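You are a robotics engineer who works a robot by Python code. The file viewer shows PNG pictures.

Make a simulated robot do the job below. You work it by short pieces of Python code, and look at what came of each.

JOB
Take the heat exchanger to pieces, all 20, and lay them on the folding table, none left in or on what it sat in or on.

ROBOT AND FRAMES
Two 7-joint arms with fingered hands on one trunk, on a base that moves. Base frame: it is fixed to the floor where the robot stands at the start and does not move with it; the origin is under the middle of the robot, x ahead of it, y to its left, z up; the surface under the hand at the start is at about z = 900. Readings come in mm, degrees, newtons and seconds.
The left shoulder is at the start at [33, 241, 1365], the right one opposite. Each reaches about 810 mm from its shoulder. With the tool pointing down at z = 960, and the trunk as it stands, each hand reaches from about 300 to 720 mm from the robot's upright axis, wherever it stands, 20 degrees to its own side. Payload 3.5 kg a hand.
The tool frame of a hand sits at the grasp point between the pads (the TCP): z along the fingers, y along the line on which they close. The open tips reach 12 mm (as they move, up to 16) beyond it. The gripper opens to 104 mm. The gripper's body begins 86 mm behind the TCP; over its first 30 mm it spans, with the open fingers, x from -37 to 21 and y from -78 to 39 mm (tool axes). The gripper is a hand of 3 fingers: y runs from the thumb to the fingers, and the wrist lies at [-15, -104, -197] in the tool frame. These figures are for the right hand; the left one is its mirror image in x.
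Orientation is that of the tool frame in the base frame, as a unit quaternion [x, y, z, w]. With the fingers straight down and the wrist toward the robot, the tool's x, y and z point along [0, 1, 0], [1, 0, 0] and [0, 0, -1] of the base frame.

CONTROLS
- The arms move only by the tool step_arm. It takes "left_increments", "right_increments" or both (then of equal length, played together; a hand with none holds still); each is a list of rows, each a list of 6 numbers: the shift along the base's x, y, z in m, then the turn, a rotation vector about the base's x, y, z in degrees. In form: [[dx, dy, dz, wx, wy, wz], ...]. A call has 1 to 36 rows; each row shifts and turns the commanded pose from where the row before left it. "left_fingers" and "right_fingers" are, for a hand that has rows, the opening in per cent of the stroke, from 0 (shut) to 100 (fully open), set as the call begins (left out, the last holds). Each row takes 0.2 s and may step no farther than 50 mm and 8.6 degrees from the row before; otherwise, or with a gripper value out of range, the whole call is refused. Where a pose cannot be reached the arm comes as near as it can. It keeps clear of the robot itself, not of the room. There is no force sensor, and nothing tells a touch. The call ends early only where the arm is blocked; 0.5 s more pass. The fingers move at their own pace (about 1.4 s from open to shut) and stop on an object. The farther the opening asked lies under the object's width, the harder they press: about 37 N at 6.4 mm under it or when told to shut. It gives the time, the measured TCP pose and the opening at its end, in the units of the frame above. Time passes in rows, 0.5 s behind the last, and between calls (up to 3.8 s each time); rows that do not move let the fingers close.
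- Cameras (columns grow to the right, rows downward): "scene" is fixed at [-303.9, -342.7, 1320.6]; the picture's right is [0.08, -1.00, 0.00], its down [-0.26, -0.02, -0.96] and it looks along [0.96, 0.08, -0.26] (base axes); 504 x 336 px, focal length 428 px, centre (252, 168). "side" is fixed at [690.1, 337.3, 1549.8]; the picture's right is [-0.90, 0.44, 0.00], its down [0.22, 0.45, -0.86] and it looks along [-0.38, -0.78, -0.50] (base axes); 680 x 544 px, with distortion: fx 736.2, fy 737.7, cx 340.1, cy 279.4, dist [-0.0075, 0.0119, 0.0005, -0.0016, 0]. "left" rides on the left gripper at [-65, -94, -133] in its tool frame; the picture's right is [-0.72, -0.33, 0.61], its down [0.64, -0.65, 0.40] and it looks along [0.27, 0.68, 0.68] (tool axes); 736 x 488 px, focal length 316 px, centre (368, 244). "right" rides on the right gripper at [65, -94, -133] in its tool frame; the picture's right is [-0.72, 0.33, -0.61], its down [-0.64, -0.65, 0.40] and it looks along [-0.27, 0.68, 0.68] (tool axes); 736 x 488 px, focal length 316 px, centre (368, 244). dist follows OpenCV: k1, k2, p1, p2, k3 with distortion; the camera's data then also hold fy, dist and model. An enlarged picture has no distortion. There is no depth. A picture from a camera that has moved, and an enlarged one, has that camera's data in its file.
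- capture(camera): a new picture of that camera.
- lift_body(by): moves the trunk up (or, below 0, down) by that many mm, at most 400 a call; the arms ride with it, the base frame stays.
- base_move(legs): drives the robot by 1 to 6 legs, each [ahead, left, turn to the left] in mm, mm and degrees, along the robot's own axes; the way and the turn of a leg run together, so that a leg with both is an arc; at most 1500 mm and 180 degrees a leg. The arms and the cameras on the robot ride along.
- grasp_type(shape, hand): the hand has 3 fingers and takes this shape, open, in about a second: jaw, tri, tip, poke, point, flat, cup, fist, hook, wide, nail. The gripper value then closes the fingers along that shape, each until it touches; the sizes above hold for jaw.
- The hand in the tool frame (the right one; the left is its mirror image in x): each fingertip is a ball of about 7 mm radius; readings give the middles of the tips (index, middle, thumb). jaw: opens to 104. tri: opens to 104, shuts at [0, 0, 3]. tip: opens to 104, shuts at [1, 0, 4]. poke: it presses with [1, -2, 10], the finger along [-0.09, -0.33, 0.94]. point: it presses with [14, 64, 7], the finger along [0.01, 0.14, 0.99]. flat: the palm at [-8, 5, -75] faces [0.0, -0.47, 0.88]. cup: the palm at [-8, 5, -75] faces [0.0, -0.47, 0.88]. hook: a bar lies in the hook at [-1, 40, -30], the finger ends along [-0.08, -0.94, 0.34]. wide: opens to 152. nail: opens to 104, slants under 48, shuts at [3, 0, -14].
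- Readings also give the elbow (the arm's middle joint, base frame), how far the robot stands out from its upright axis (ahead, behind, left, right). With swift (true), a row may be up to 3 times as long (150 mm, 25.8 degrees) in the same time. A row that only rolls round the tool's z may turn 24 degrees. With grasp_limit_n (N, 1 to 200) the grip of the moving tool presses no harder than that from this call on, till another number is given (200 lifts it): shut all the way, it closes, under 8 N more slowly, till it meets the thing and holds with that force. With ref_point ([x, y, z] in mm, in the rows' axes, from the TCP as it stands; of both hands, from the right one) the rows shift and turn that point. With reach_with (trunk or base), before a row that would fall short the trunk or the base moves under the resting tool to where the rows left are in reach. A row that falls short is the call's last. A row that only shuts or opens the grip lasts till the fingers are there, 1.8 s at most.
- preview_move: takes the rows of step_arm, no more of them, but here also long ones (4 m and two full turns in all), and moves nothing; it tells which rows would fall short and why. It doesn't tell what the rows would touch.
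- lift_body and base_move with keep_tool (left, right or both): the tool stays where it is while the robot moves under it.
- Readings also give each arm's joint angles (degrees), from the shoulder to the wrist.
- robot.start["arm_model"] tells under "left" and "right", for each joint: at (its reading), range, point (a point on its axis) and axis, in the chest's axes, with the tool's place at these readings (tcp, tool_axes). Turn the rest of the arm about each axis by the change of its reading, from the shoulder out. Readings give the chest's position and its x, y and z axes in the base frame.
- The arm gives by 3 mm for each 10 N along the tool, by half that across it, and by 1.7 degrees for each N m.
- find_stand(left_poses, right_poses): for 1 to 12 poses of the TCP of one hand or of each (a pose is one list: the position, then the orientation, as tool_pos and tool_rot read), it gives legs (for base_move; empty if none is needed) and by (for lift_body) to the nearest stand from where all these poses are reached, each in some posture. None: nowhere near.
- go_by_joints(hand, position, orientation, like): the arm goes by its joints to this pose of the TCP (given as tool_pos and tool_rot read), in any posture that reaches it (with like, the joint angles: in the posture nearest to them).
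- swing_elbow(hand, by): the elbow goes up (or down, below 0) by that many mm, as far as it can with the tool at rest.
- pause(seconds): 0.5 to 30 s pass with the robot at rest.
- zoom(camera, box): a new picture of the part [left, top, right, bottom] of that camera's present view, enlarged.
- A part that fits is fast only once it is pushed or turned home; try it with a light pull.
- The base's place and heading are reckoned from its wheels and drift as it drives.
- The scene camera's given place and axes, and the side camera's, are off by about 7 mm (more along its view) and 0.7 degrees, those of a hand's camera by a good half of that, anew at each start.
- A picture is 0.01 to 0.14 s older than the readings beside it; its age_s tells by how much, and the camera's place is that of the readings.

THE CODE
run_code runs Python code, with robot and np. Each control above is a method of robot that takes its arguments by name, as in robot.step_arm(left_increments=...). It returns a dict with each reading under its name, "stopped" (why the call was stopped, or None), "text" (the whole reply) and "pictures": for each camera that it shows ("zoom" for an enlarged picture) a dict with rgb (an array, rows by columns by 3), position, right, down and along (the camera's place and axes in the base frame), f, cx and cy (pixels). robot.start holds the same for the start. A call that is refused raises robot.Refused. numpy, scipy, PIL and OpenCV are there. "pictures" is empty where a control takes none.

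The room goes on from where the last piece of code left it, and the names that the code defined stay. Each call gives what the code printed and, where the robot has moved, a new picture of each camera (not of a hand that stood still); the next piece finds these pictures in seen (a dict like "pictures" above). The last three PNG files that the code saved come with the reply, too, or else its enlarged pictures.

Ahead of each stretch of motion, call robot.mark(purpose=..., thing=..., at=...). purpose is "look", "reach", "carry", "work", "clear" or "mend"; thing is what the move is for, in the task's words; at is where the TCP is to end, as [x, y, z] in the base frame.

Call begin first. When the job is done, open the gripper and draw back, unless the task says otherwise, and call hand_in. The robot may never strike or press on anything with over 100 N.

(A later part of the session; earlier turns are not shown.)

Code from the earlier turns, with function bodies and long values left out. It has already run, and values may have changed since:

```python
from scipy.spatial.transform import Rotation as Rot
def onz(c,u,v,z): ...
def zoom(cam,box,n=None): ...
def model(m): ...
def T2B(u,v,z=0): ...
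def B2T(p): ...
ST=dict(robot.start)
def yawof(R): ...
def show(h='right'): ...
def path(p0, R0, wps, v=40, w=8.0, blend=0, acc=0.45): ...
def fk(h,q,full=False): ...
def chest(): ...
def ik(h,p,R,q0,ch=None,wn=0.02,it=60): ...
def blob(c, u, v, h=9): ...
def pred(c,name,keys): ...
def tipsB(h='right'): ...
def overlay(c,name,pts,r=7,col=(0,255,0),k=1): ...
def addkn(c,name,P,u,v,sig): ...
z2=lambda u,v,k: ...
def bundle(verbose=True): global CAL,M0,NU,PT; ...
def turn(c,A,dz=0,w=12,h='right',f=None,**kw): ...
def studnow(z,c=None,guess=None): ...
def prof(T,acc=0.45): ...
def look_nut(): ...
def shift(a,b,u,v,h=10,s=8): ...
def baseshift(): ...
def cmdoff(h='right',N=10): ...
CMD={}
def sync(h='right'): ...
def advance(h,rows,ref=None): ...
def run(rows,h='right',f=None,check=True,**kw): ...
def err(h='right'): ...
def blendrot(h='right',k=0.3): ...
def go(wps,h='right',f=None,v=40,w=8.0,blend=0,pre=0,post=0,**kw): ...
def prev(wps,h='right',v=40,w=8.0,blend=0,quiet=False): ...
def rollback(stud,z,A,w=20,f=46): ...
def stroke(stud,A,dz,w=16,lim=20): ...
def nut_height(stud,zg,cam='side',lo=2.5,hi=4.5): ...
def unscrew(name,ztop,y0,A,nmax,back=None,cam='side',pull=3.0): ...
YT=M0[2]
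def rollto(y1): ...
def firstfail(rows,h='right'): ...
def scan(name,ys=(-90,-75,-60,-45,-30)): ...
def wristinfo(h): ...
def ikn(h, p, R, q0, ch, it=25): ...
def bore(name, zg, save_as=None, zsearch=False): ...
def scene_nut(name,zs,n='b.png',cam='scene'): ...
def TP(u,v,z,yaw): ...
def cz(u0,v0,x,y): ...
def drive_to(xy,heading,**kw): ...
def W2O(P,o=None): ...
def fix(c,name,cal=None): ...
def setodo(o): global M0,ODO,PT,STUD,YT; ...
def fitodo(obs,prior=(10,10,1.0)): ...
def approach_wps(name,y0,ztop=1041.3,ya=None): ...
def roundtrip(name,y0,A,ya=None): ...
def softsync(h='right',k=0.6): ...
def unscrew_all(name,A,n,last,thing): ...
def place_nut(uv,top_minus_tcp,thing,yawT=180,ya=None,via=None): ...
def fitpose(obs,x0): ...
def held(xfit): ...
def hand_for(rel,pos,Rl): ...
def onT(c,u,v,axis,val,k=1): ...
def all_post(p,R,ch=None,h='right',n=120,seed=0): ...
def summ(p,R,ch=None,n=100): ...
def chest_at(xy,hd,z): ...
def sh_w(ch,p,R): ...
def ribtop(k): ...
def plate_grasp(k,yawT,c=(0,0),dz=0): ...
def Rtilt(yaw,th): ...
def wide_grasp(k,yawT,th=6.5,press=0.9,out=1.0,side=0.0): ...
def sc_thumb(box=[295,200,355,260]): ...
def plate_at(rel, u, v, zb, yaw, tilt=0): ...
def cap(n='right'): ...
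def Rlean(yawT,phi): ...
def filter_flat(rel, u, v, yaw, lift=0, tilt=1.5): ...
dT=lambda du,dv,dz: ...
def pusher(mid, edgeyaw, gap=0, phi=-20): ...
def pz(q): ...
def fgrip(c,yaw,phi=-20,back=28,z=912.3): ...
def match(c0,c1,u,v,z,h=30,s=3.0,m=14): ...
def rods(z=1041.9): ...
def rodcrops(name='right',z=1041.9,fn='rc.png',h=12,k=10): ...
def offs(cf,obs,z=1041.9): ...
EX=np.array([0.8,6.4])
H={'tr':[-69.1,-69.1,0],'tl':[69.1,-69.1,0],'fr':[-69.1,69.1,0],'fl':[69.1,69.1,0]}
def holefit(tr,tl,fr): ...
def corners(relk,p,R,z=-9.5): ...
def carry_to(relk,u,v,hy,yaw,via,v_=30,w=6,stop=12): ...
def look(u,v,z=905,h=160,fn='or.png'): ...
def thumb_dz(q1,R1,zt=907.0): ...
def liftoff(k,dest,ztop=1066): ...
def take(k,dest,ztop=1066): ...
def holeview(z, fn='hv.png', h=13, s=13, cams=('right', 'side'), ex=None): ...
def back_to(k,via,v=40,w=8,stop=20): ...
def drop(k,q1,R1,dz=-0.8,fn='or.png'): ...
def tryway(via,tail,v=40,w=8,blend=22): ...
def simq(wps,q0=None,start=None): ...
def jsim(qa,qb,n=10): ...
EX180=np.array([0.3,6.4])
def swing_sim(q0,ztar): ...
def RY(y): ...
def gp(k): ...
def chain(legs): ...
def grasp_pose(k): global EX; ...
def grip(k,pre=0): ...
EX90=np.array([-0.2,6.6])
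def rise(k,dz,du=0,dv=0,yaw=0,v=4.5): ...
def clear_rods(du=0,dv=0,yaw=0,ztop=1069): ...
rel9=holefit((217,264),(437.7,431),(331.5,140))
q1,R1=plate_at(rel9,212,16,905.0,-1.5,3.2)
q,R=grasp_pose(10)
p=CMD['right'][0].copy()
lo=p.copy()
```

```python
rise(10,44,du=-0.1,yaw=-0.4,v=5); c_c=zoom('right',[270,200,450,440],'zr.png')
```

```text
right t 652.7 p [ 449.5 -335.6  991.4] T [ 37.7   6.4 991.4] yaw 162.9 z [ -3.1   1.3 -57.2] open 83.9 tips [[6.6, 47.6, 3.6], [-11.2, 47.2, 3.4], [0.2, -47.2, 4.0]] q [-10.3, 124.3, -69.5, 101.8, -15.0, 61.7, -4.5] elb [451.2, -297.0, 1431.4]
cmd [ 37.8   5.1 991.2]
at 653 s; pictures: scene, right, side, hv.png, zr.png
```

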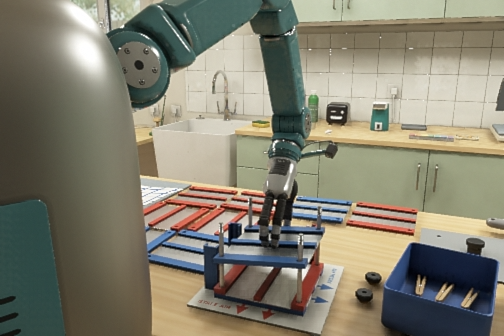

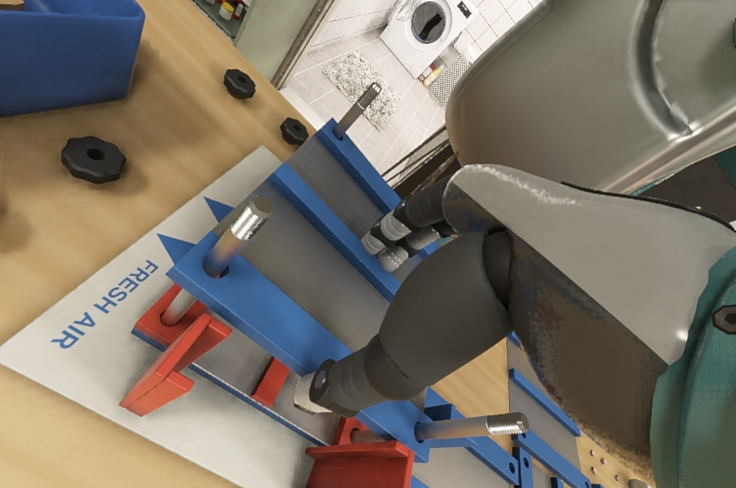

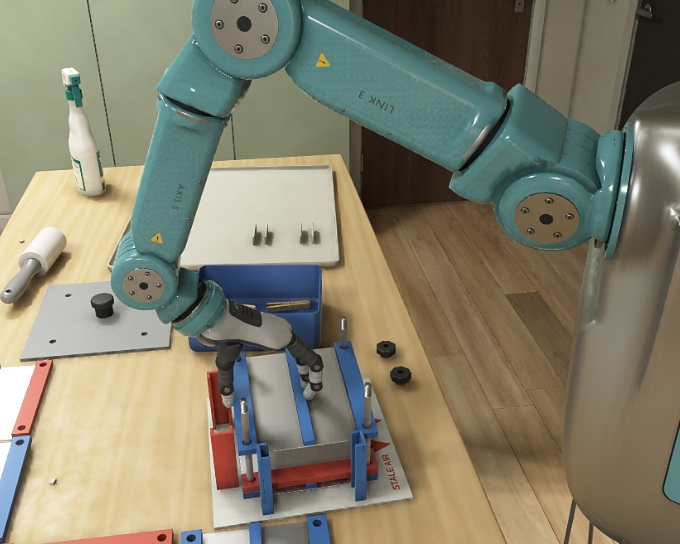

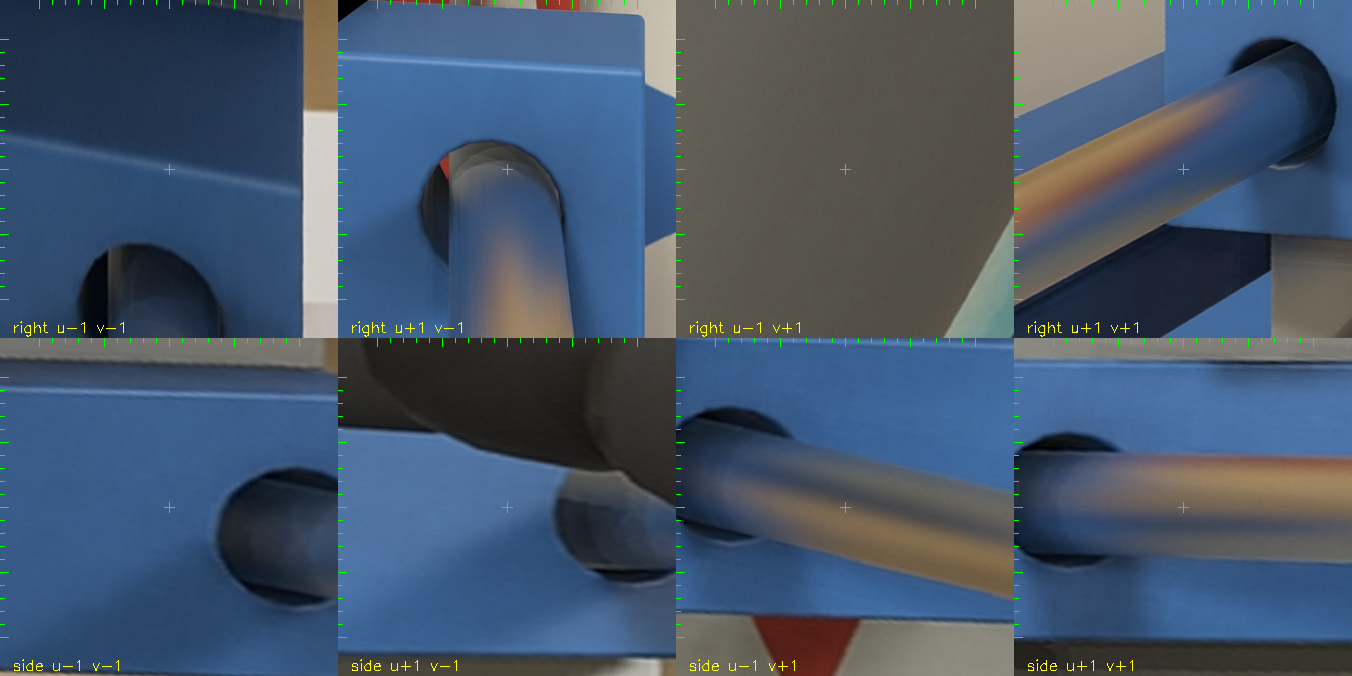

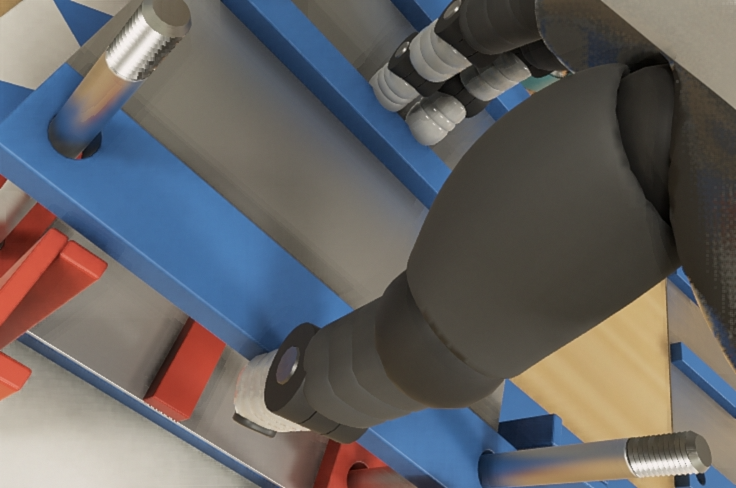

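```python
p,R=CMD['right']; cen=T2B(EX[0],EX[1]+0.3,985.2); dR=Rot.from_rotvec(np.radians(5.8)*dT(1,0,0))
p1=cen+dR.apply(p-cen)+[0,0,4]
go([(p1,dR*R)],v=3,w=1.3); show()
holeview(993.9); c_d=zoom('right',[270,200,450,440],'zr.png')
```

```text
right t 654.2 p [ 448.7 -338.1  996. ] T [ 37.7   3.8 996. ] yaw 163.2 z [ -1.3   6.9 -56.9] open 83.9 tips [[7.4, 48.0, 5.3], [-11.2, 47.2, 3.4], [1.2, -47.0, 4.1]] q [-5.2, 123.8, -74.7, 100.5, -12.5, 63.7, -11.5] elb [439.5, -308.9, 1431.3]
at 654 s; pictures: scene, right, side, hv.png, zr.png
```

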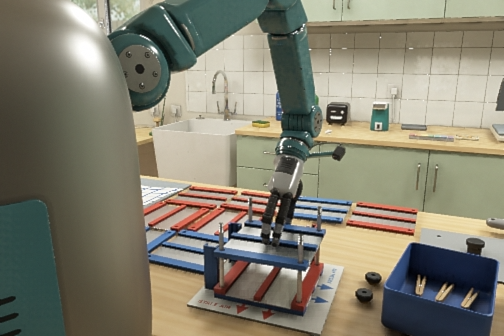

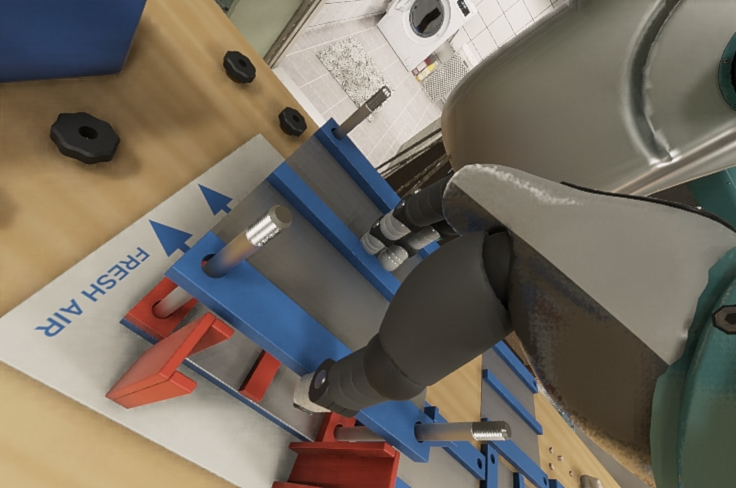

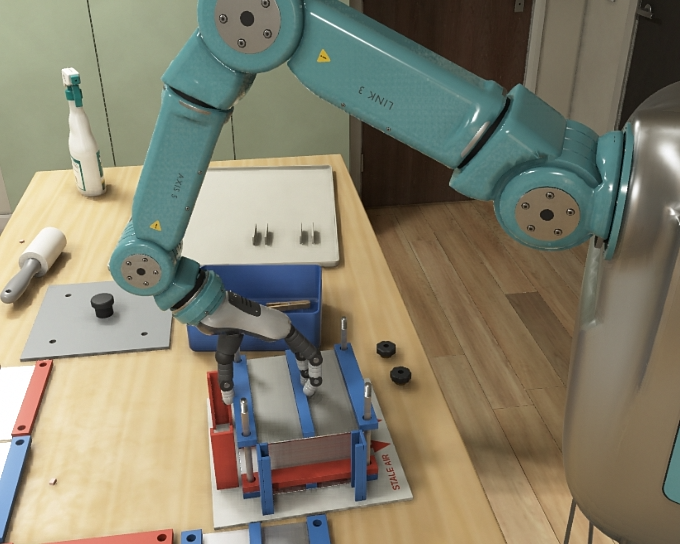

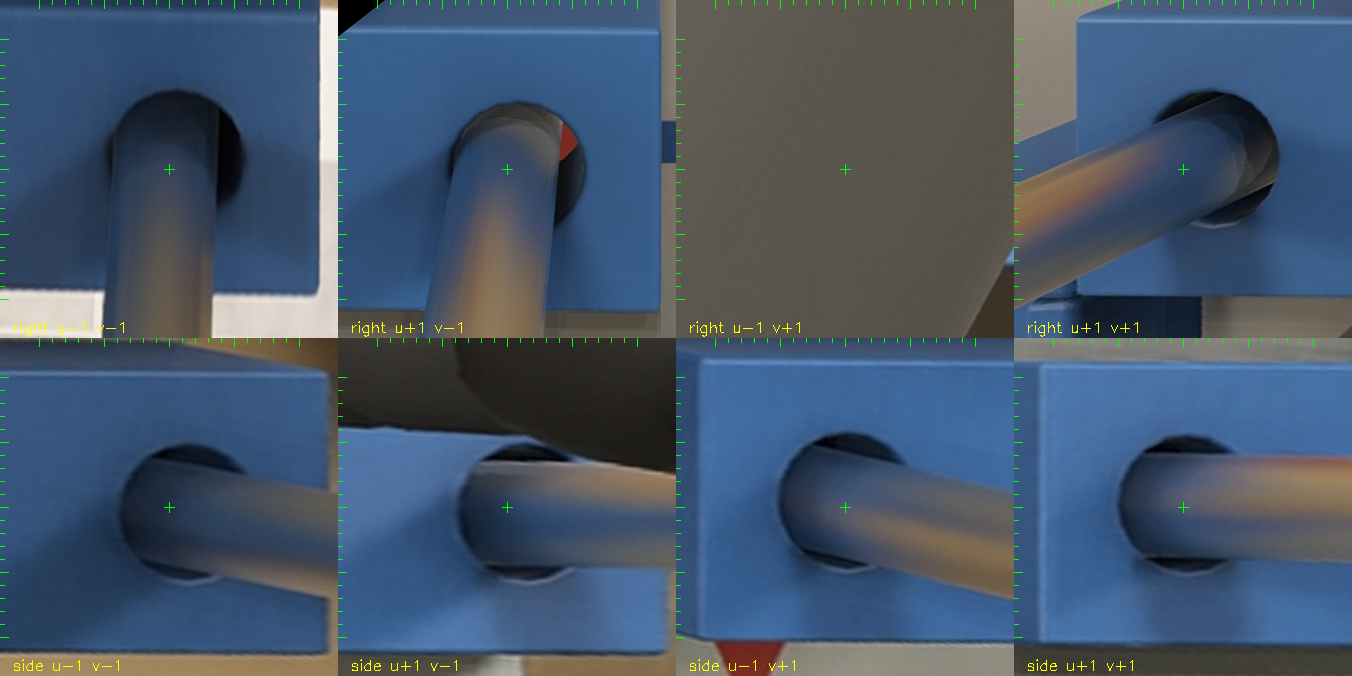

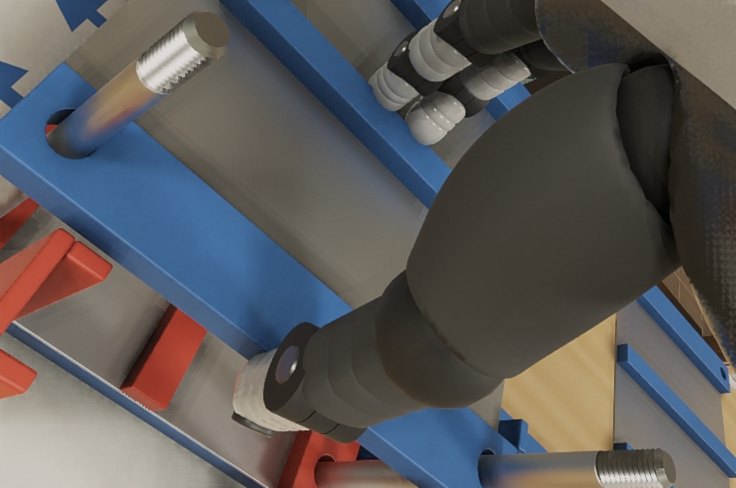

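```python
def rise2(dz,ztop,du=0,dv=0,yaw=0,v=4.5):
    p,R=CMD['right']; c=T2B(EX[0],EX[1],p[2]); dR=Rot.from_rotvec([0,0,np.radians(yaw)])
    p1=c+dR.apply(p-c)+dT(du,dv,0)
    w=[(p1+[0,0,1.0],dR*R,1.2)] if (du or dv or yaw) else []
    go(w+[(p1+[0,0,dz],None)],v=v); show(); print('cmd',B2T(CMD['right'][0]))
    holeview(ztop+dz); zoom('right',[270,200,450,440],'zr.png'); return ztop+dz
zt=rise2(33,993.9,du=-0.2,dv=0.75,v=4)
```

```text
right t 656.9 p [ 450.2 -336.7 1028.1] T [  38.7    5.6 1028.1] yaw 163.3 z [ -1.3   6.7 -56.9] open 82.7 tips [[5.7, 47.0, 4.5], [-11.2, 47.2, 3.4], [0.4, -47.0, 3.2]] q [-3.7, 129.1, -75.8, 102.6, -11.8, 66.9, -12.2] elb [430.3, -299.0, 1457.8]
cmd [  37.6    5.3 1028. ]
at 657 s; pictures: scene, right, side, hv.png, zr.png
```

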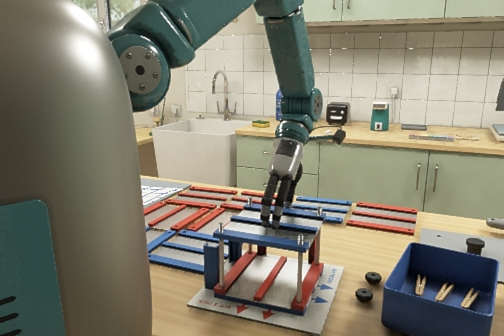

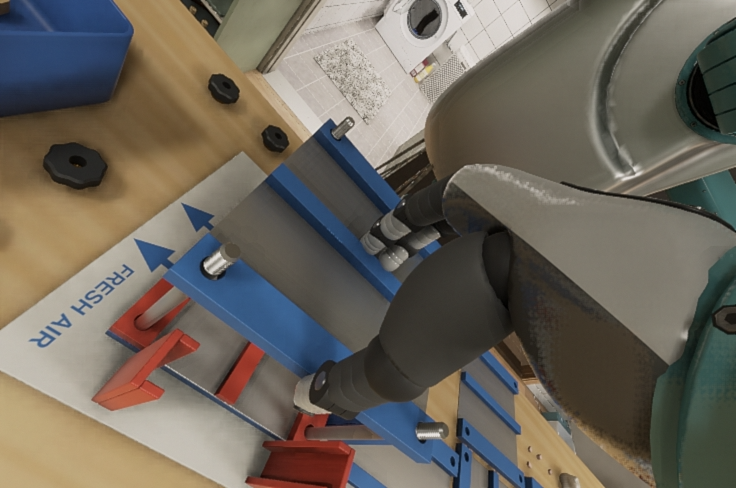

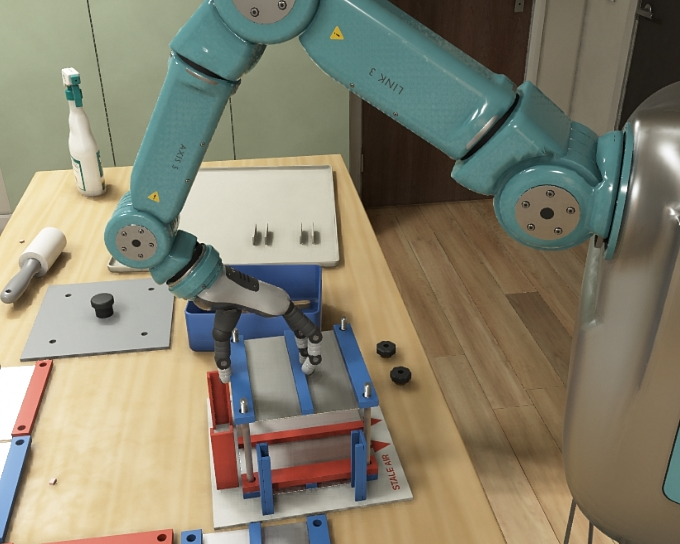

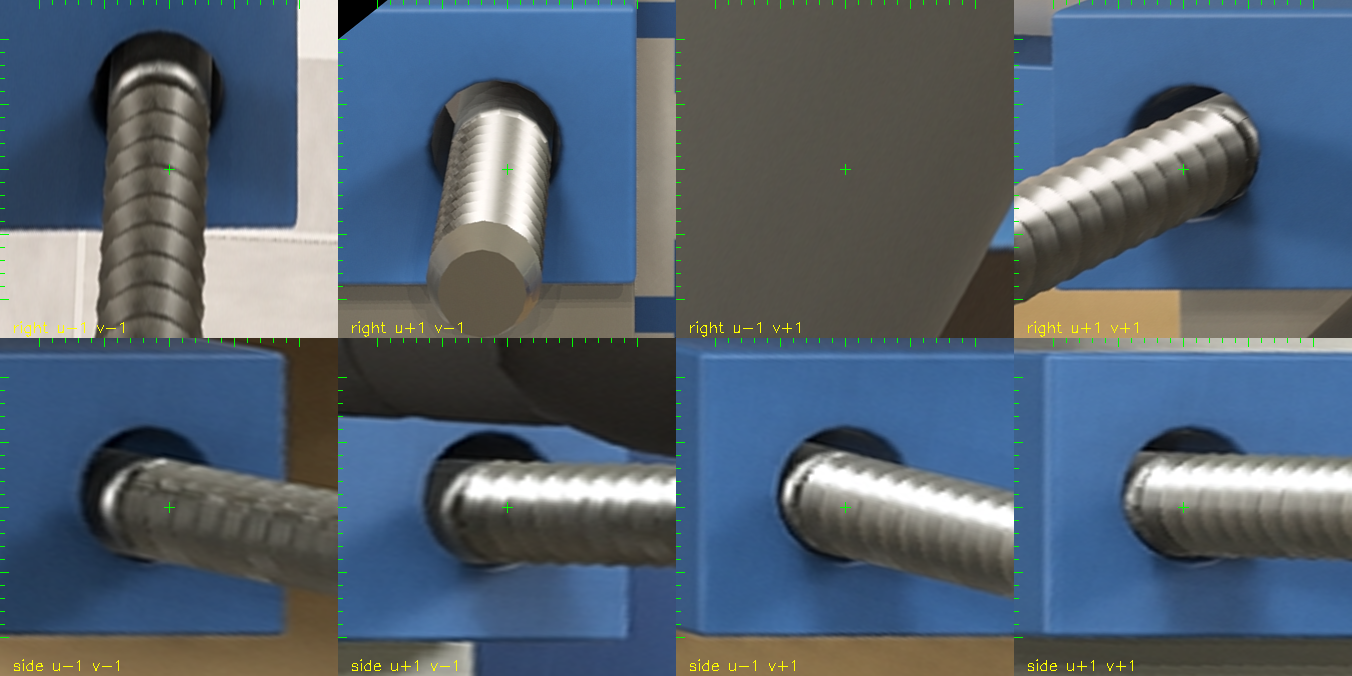

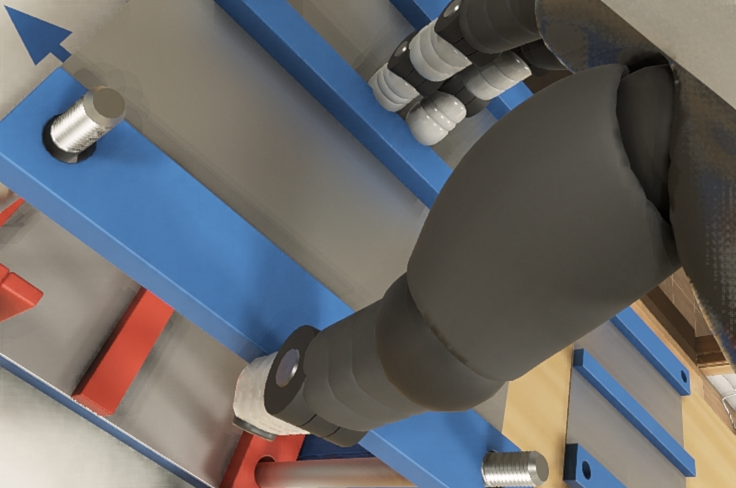

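```python
clear_rods(du=-0.9,dv=-0.3,ztop=1067); zoom('right',[270,200,450,440],'zr.png')
```

```text
right t 659.4 p [ 448.2 -337.9 1068.1] T [  37.1    3.9 1068.1] yaw 163.3 z [ -1.3   6.7 -56.9] open 82.7 tips [[6.0, 47.5, 4.8], [-11.2, 47.2, 3.4], [0.4, -47.0, 3.2]] q [-3.0, 135.6, -77.1, 104.2, -10.2, 71.4, -14.2] elb [416.6, -282.3, 1484.9]
at 659 s; pictures: scene, right, side, zr.png
```

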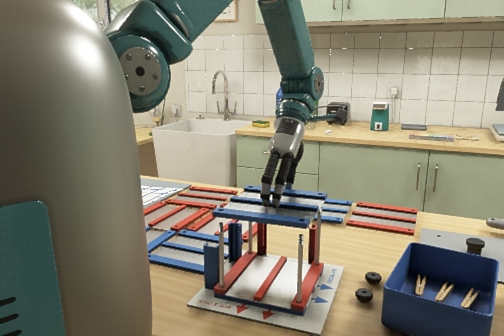

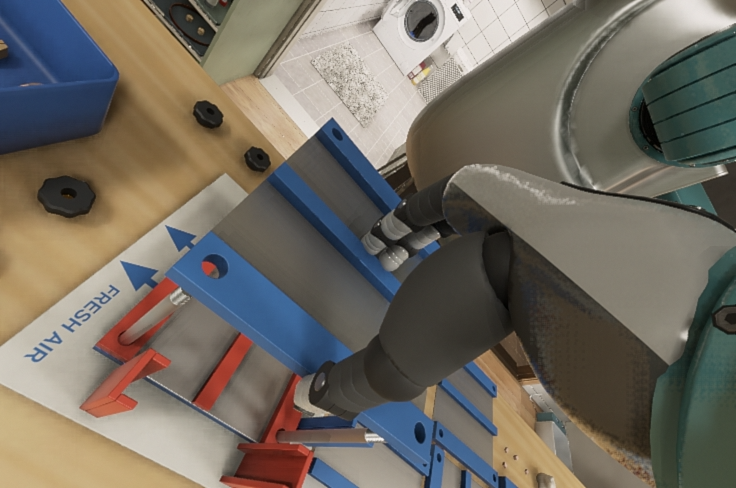

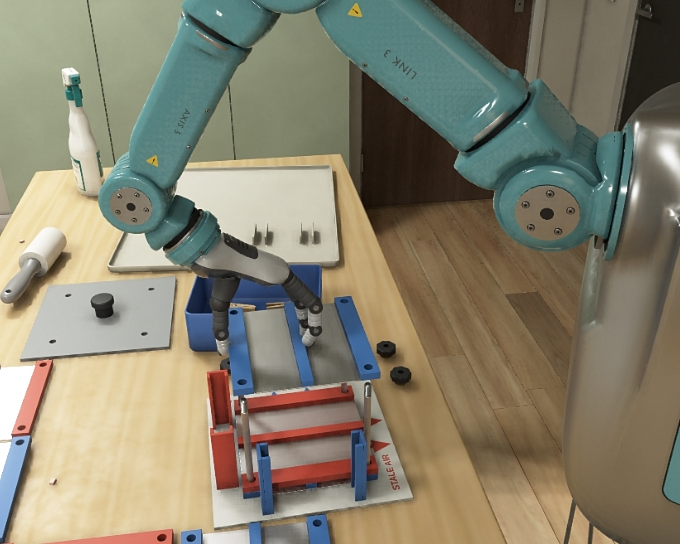

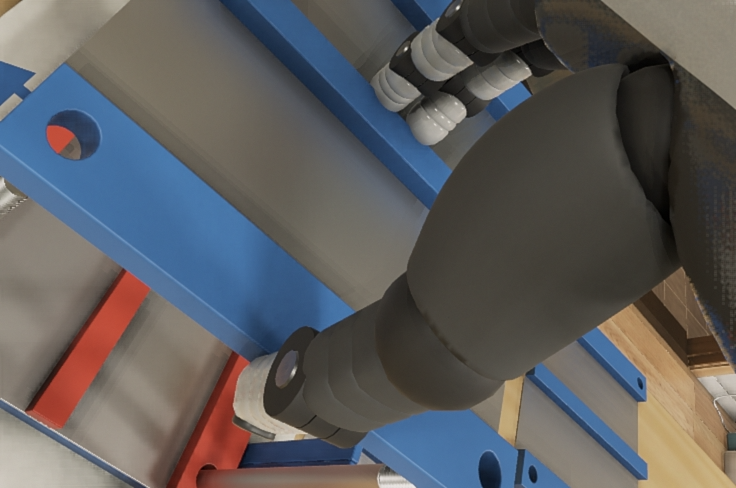

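```python
rel10=holefit((215,266),(419.5,432.5),(336.5,133.5))
q1,R1=plate_at(rel10,210,16,902.4,-1.0,1.3)
print(rel10[0],rel10[1].as_euler('xyz',degrees=True),B2T(q1),np.round(corners(rel10,q1,R1),1),[B2T(q1+R1.apply(t)).round(1) for t in ST['right_fingertips']])
p,Rc_=CMD['right']
wps=[(p+dT(20,0,5),[0,0,-6],12),(T2B(222,0,1068),Rot.from_rotvec([0,0,np.radians(-72)])*Rc_),(q1+dT(14,0,95),R1),(q1+dT(3,0,45),None,22),(q1+[0,0,15],None,13)]
chain([('10',[w[:2] if not isinstance(w[1],list) else (w[0],None) for w in wps])])
go(wps,v=24,w=5,blend=20); show(); print('elbow',B2T(ST['right_elbow']))
look(210,16,z=909.9)
```

```text
[-1.8 35.8  5.3] [176.2  -7.1 179.7] [206.8 -19.9 915.3] [[128.6 -62.8 904.2]
 [288.6 -65.6 904.2]
 [291.4  94.4 900.6]
 [131.4  97.1 900.6]] [array([202.5,  27.9, 912. ]), array([219.3,  27.1, 915.5]), array([205.7, -66.7, 910. ])]
10 end [  12.  102. -101.   63.   45.   65.   28.] err 0.0 min elbow 1322.0 q5 max 45.0 q2 max 135.0
right t 664.9 p [ 604.  -406.6  931.8] T [206.  -18.3 931.8] yaw 72.3 z [  7.7   0.3 -56.8] open 78.6 tips [[5.7, 45.9, 4.0], [-11.0, 47.1, 3.8], [0.4, -47.0, 3.2]] q [7.6, 101.7, -98.4, 63.2, 46.8, 65.5, 26.7] elb [438.4, -359.0, 1324.7]
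elbow [  33.7  -19.1 1324.7]
at 665 s; pictures: scene, right, side, or.png
```

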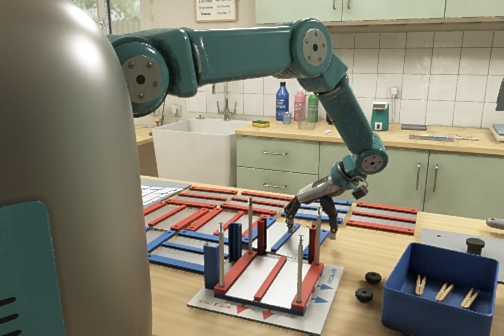

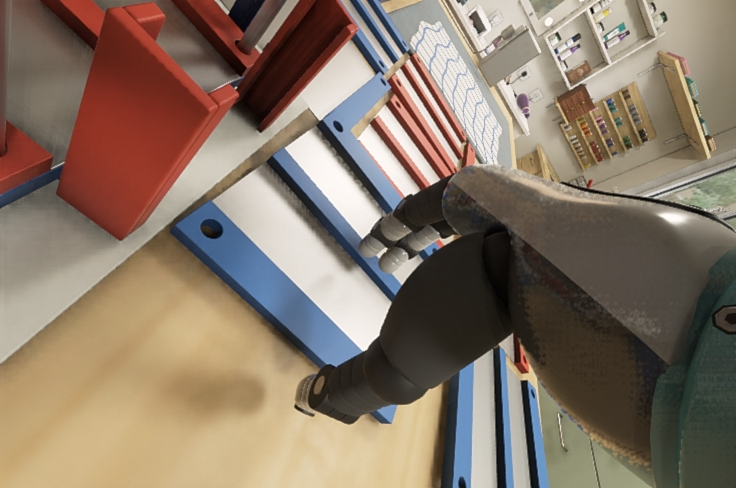

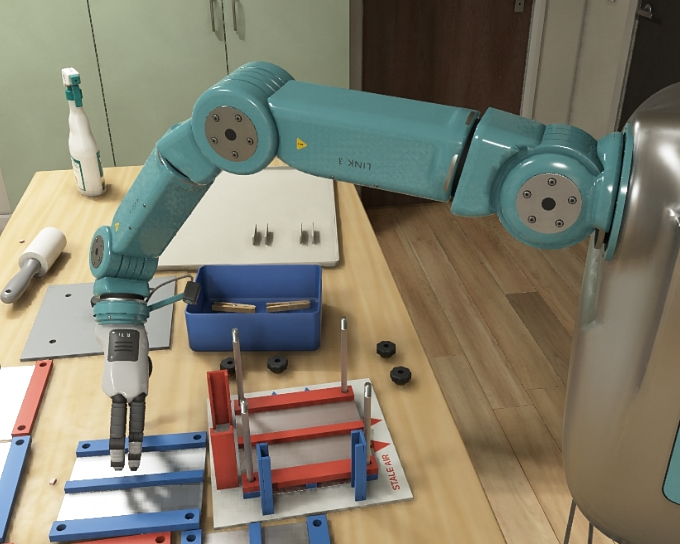

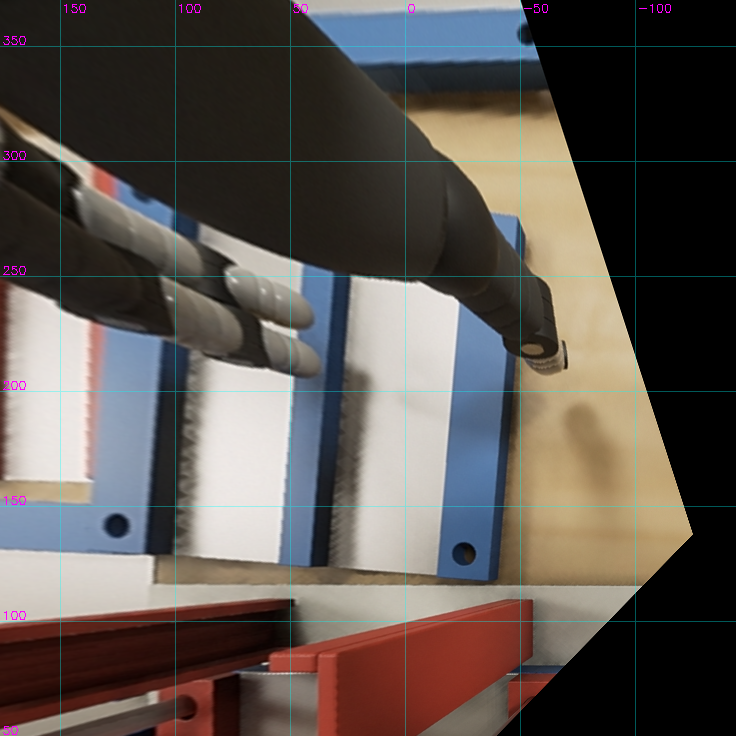

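```python
zs=zoom('side',[20,400,240,544],'z1.png'); zc=zoom('scene',[200,180,360,290],'z2.png'); zr=zoom('right',[150,60,480,440],'zr.png')
print([B2T(t).round(1) for t in tipsB()])
```

```text
[array([201.9,  27.9, 929.2]), array([218.5,  28.6, 931.6]), array([204.8, -65.1, 926.4])]
at 665 s; pictures: z1.png, z2.png, zr.png
```

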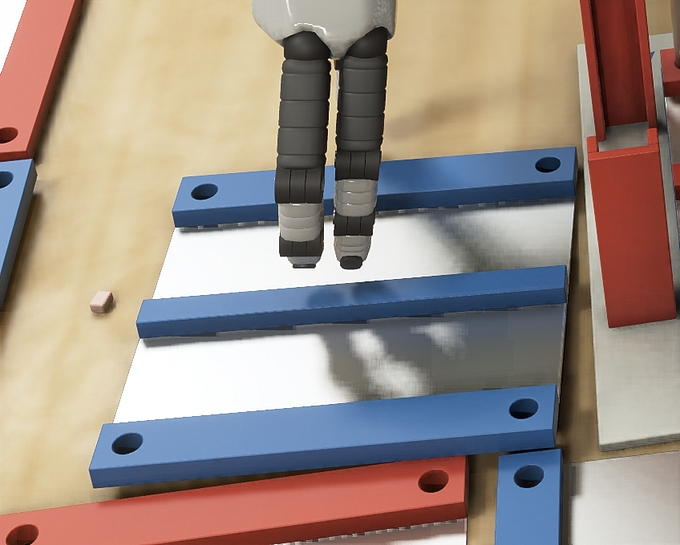

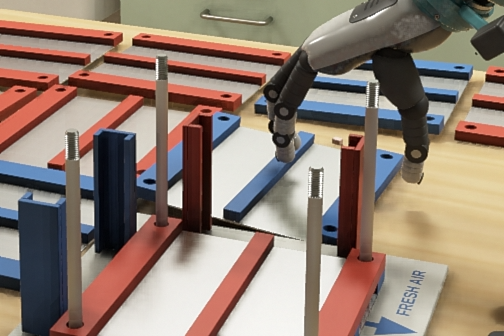

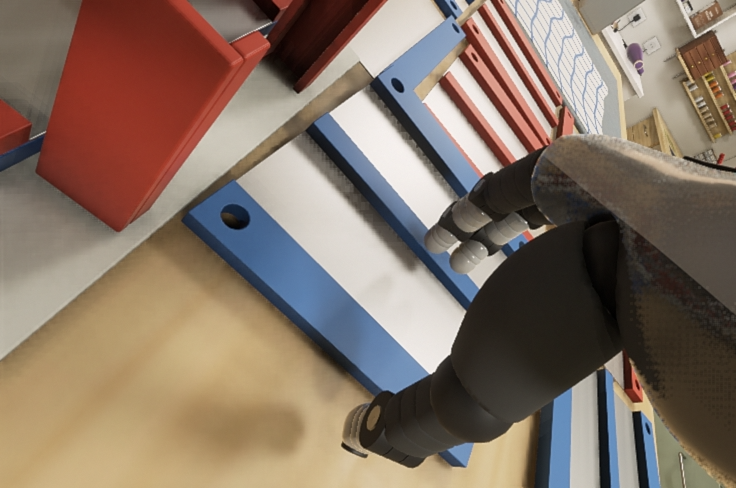

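```python
cs=fix(zs,'side'); cr=fix(zr,'right')
x0=np.r_[T2B(205,38,914),3,0,YT-4]
xf,e=fitpose([(cs,H['tr'],548,164),(cs,H['tl'],204,191),(cs,H['fl'],127,443),(cs,H['fr'],524,408),(cr,H['tr'],235,216),(cr,H['fr'],397.5,85)],x0)
Rl=Rot.from_rotvec(np.radians(xf[3:])); print(e,B2T(xf[:3]),xf[3:]-[0,0,YT])
print([B2T(xf[:3]+Rl.apply([a*80,b*80,-9.55])).round(1) for a,b in((-1,-1),(1,-1),(1,1),(-1,1))])
for n,(u,v),z in [('P9 near-right hole',(433,481),909.9),('P9 far-right hole',(22,533),909.9),('B2 far-right hole',(528,475),909.9),('crumb',(101,300),903),('base far-left corner',(599,445),904.5)]: print(n,B2T(onz(cs,u,v,z)).round(1))
```

```text
0.21767704732565135 [203.8  37.  914.1] [ 3.1 -0.4 -4.8]
[array([117.4, -35.3, 900.4]), array([276.8, -48.8, 900. ]), array([290.3, 110.4, 908.7]), array([130.9, 123.9, 909.1])]
P9 near-right hole [172.9 130.7 909.9]
P9 far-right hole [310.8 125.7 909.9]
B2 far-right hole [140.2 134.5 909.9]
crumb [301.5  10.1 903. ]
base far-left corner [115.3 121.1 904.5]
at 665 s; pictures: none, as the robot has not moved
```

```python
tm=np.array([-2.6,46.5,4.0])
def hook(cu,cv,yaw,gap,zc,th=-4.5):
    R=Rtilt(YT+90+yaw,-th); a=np.radians(yaw); n=np.array([-np.sin(a),np.cos(a)]); m=np.array([cu,cv])+n*(13+gap)
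    return T2B(m[0],m[1],zc)-R.apply(tm),R
qa,Ra=hook(203.8,37,-4.8,6,914.8); qb,Rb=hook(205,32,-4.3,0,913.2); qc,Rc=hook(206.5,27,-3.5,0,909.6); qd,Rd=hook(209,17,-2,0,909.4)
print([B2T(qa+Ra.apply(t)).round(1) for t in ST['right_fingertips']],[B2T(qd+Rd.apply(t)).round(1) for t in ST['right_fingertips']])
robot.mark(purpose='mend',thing='plate 10',at=[float(v) for v in qd])
go([(qa+[0,0,14],Ra,12),(qa,None,7),(qb,Rb),(qc,Rc),(qd,Rd)],v=5,w=4,blend=3); show()
zs=zoom('side',[20,400,240,544],'z1.png')
```

```text
[array([197.1,  56. , 914.8]), array([213.8,  55.8, 915. ]), array([194.6, -36.6, 922.9])] [array([201.1,  29.7, 909.4]), array([217.9,  30.3, 909.6]), array([203.2, -63. , 917.5])]
right t 667.8 p [ 603.6 -405.5  917.9] T [205.3 -17.3 917.9] yaw 71.2 z [ -1.1  -4.  -57.1] open 76.7 tips [[6.3, 46.5, 2.0], [-11.0, 47.1, 3.8], [0.4, -47.0, 3.2]] q [2.1, 100.9, -87.6, 61.1, 33.5, 60.2, 41.1] elb [443.7, -354.5, 1314.6]
at 668 s; pictures: scene, right, side, z1.png
```

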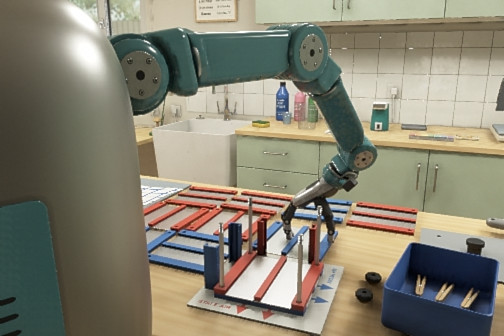

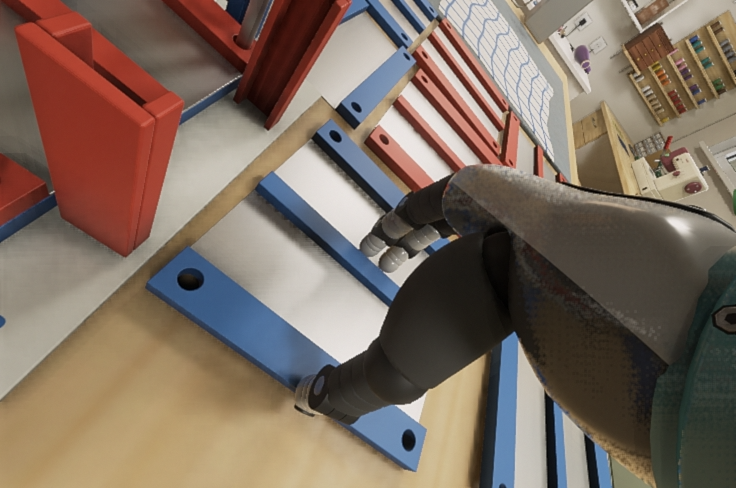

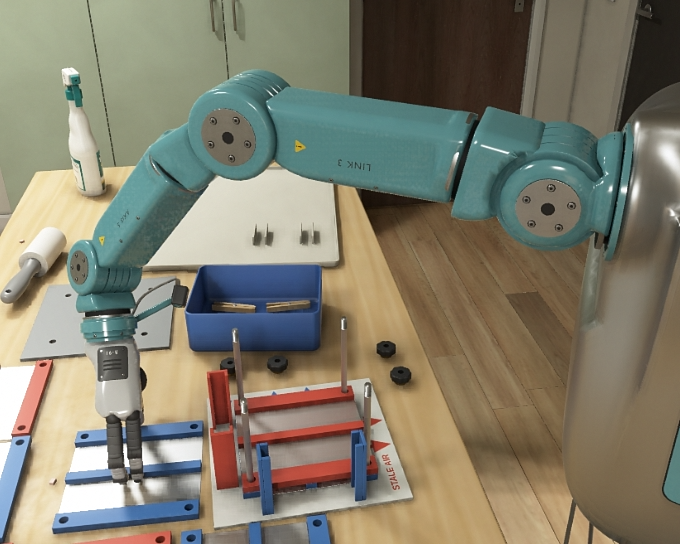

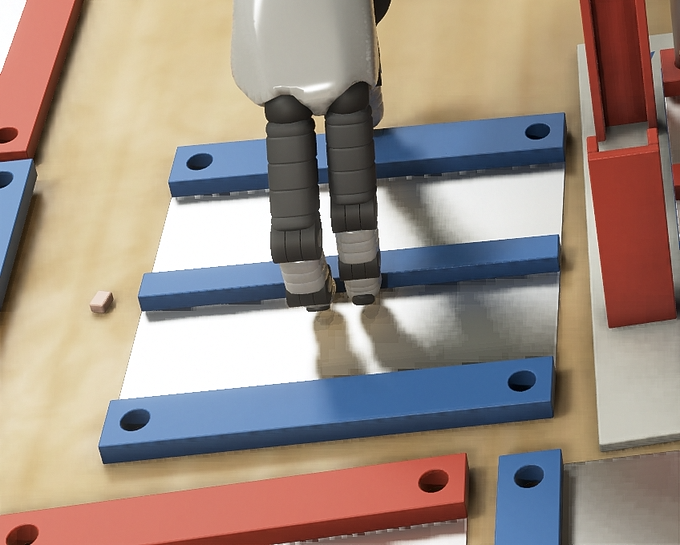

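```python
TH=6.3; FG=75; ROLL=2.5; SIDE=0.0
def grasp_pose(k):
    global EX
    yw=180 if k%2==0 else 90; EX=EX180 if yw==180 else EX90
    q,R=wide_grasp(k,yw,th=TH,out=0.0,press=1.2)
    R2=R*Rot.from_rotvec([0,np.radians(ROLL),0]); piv=np.array([-2.6,47.5,4.4])
    return q+R.apply(piv)-R2.apply(piv)+R.apply([SIDE,0,0]),R2
q,R=grasp_pose(11); print(B2T(q),R.inv().apply(T2B(EX[0],EX[1],ribtop(11))-q))
SIDE=-3.5
q,R,h11=gp(11); print(B2T(q),R.inv().apply(T2B(EX[0],EX[1],ribtop(11))-q),[B2T(q+R.apply(t)).round(1) for t in [[6,47,4.8],[-11,47.5,3.9],[0,-46.5,3.6]]])
p=CMD['right'][0].copy()
via=[(p+dT(0,4,60),None,25),(T2B(175,-22,1072),R)]
chain([('>11',via+[(h11,R),(q,None),(h11,None)])]); print(prev(via+[(h11,R),(q,None),(h11,None)],v=40,w=8,blend=22))
```

```text
[ -1. -31. 921.] [-0.9 37.7  1.4]
[  2.5 -31.  921. ] [ 2.6 37.7  1.5] [array([ -3.7,  16.2, 921.6]), array([ 13.3,  16.7, 921.8]), array([  2.3, -76.8, 912.3])]
>11 end [  -8.  129. -113.  108.   49.   82.    1.] err 0.0 min elbow 1327.0 q5 max 55.0 q2 max 133.0
18 every row is in reach
True
at 668 s; pictures: scene, side
```

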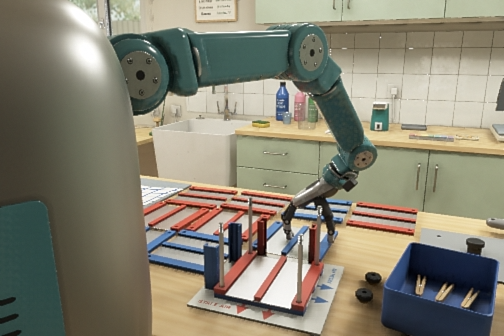

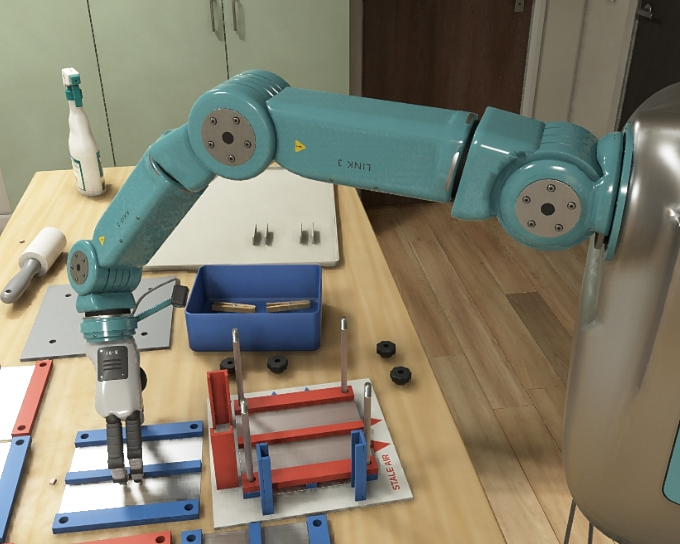

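```python
robot.mark(purpose='reach',thing='plate 11',at=[float(x) for x in q])
go(via+[(h11,R),(q+[0,0,20],None,26)],f=97,v=38,w=7,blend=22); show(); print('cmd',B2T(CMD['right'][0]),'elbow',B2T(ST['right_elbow']))
holeview(ribtop(11))
```

```text
right t 671.3 p [ 404.9 -361.7  940.9] T [  2.3 -31.1 940.9] yaw 73.4 z [ -0.4   6.8 -56.9] open 101.2 tips [[6.7, 56.8, 3.1], [-11.3, 56.7, 4.3], [0.0, -58.4, 2.6]] q [22.5, 114.4, -125.0, 100.0, 45.7, 62.6, 3.4] elb [398.1, -373.9, 1383.6]
cmd [  2.5 -31.  941. ] elbow [  -0.8  -44.8 1383.6]
at 671 s; pictures: scene, right, side, hv.png
```

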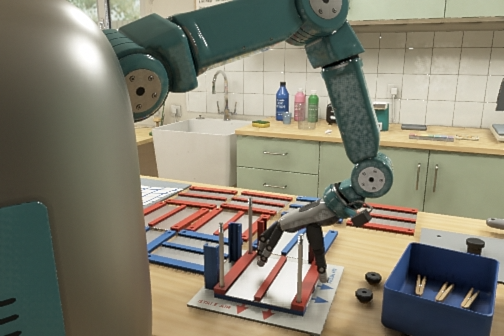

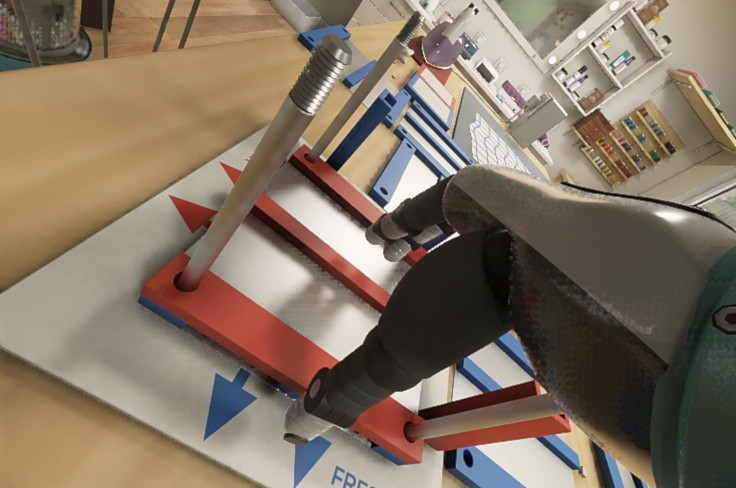

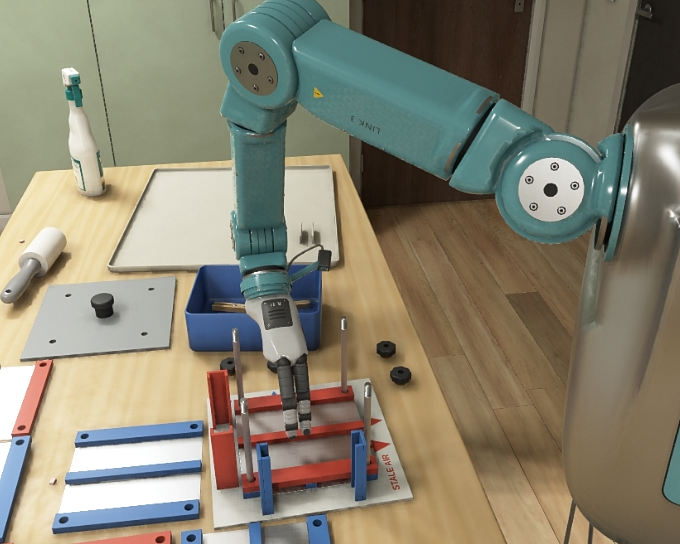

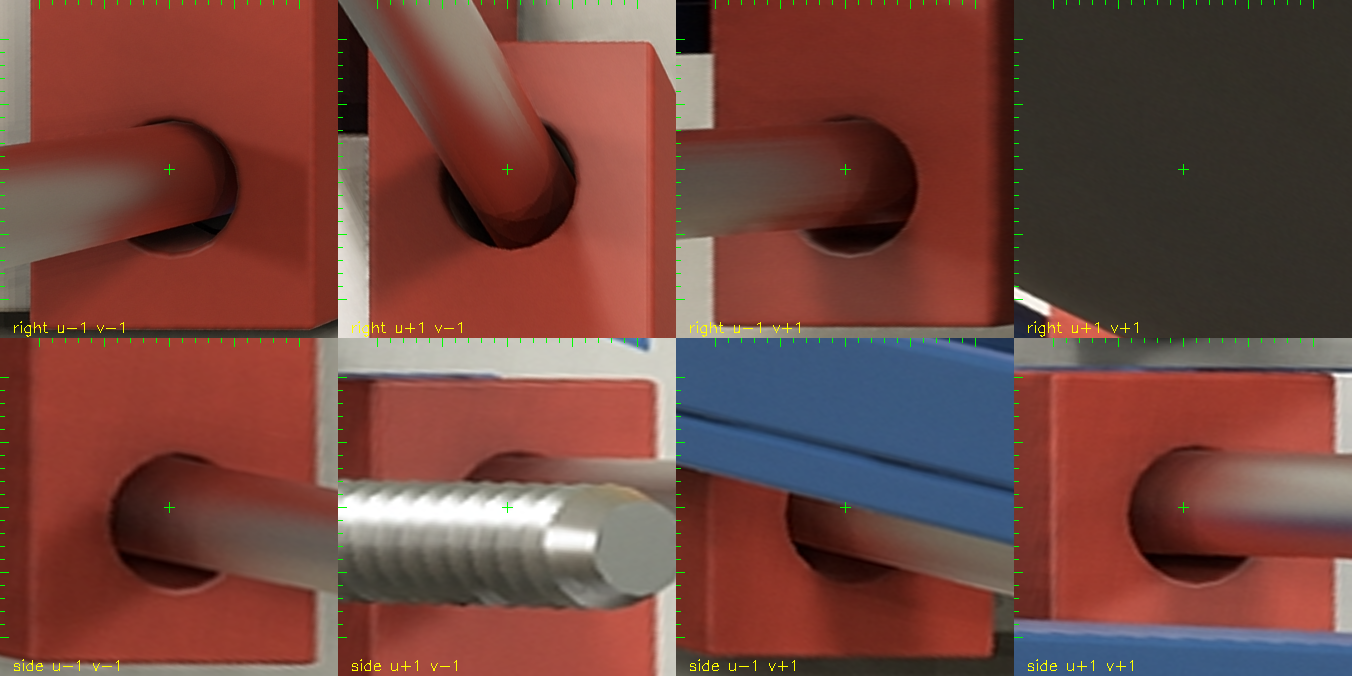

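```python
grip(11); zoom('right',[270,200,450,440],'zr0.png')
q1,R1=plate_at(rel9,249,-156,905.0,-92.7,3.2)
robot.mark(purpose='carry',thing='plate 11',at=[float(v) for v in q1])
zt=rise2(14,ribtop(11)-1.3,du=0.6,dv=0.4,v=4)
```

```text
right t 673.6 p [ 404.4 -363.1  923.8] T [  2.2 -32.6 923.8] yaw 73.3 z [ -0.3   6.5 -56.9] open 89.1 tips [[6.3, 48.1, 4.9], [-11.3, 49.2, 3.5], [0.3, -47.1, 3.8]] q [24.3, 110.8, -127.4, 97.8, 48.0, 62.5, 1.6] elb [400.3, -375.9, 1364.1]
[array([ -4. ,  15.7, 924.3]), array([ 13.7,  16.6, 925.2]), array([  1.4, -79. , 915. ])] bottom 914.1500000000001 cmd [  2.5 -31.  921. ]
right t 675.1 p [ 405.6 -361.8  935.6] T [  3.  -31.  935.6] yaw 73.4 z [ -0.4   6.5 -56.9] open 89.1 tips [[6.3, 48.1, 4.9], [-11.3, 49.2, 3.5], [0.3, -47.1, 3.8]] q [22.9, 113.4, -125.4, 99.4, 46.3, 62.4, 3.0] elb [400.5, -372.8, 1376.0]
cmd [  3.1 -30.6 935. ]
at 675 s; pictures: scene, right, side, zr0.png, hv.png, zr.png
```

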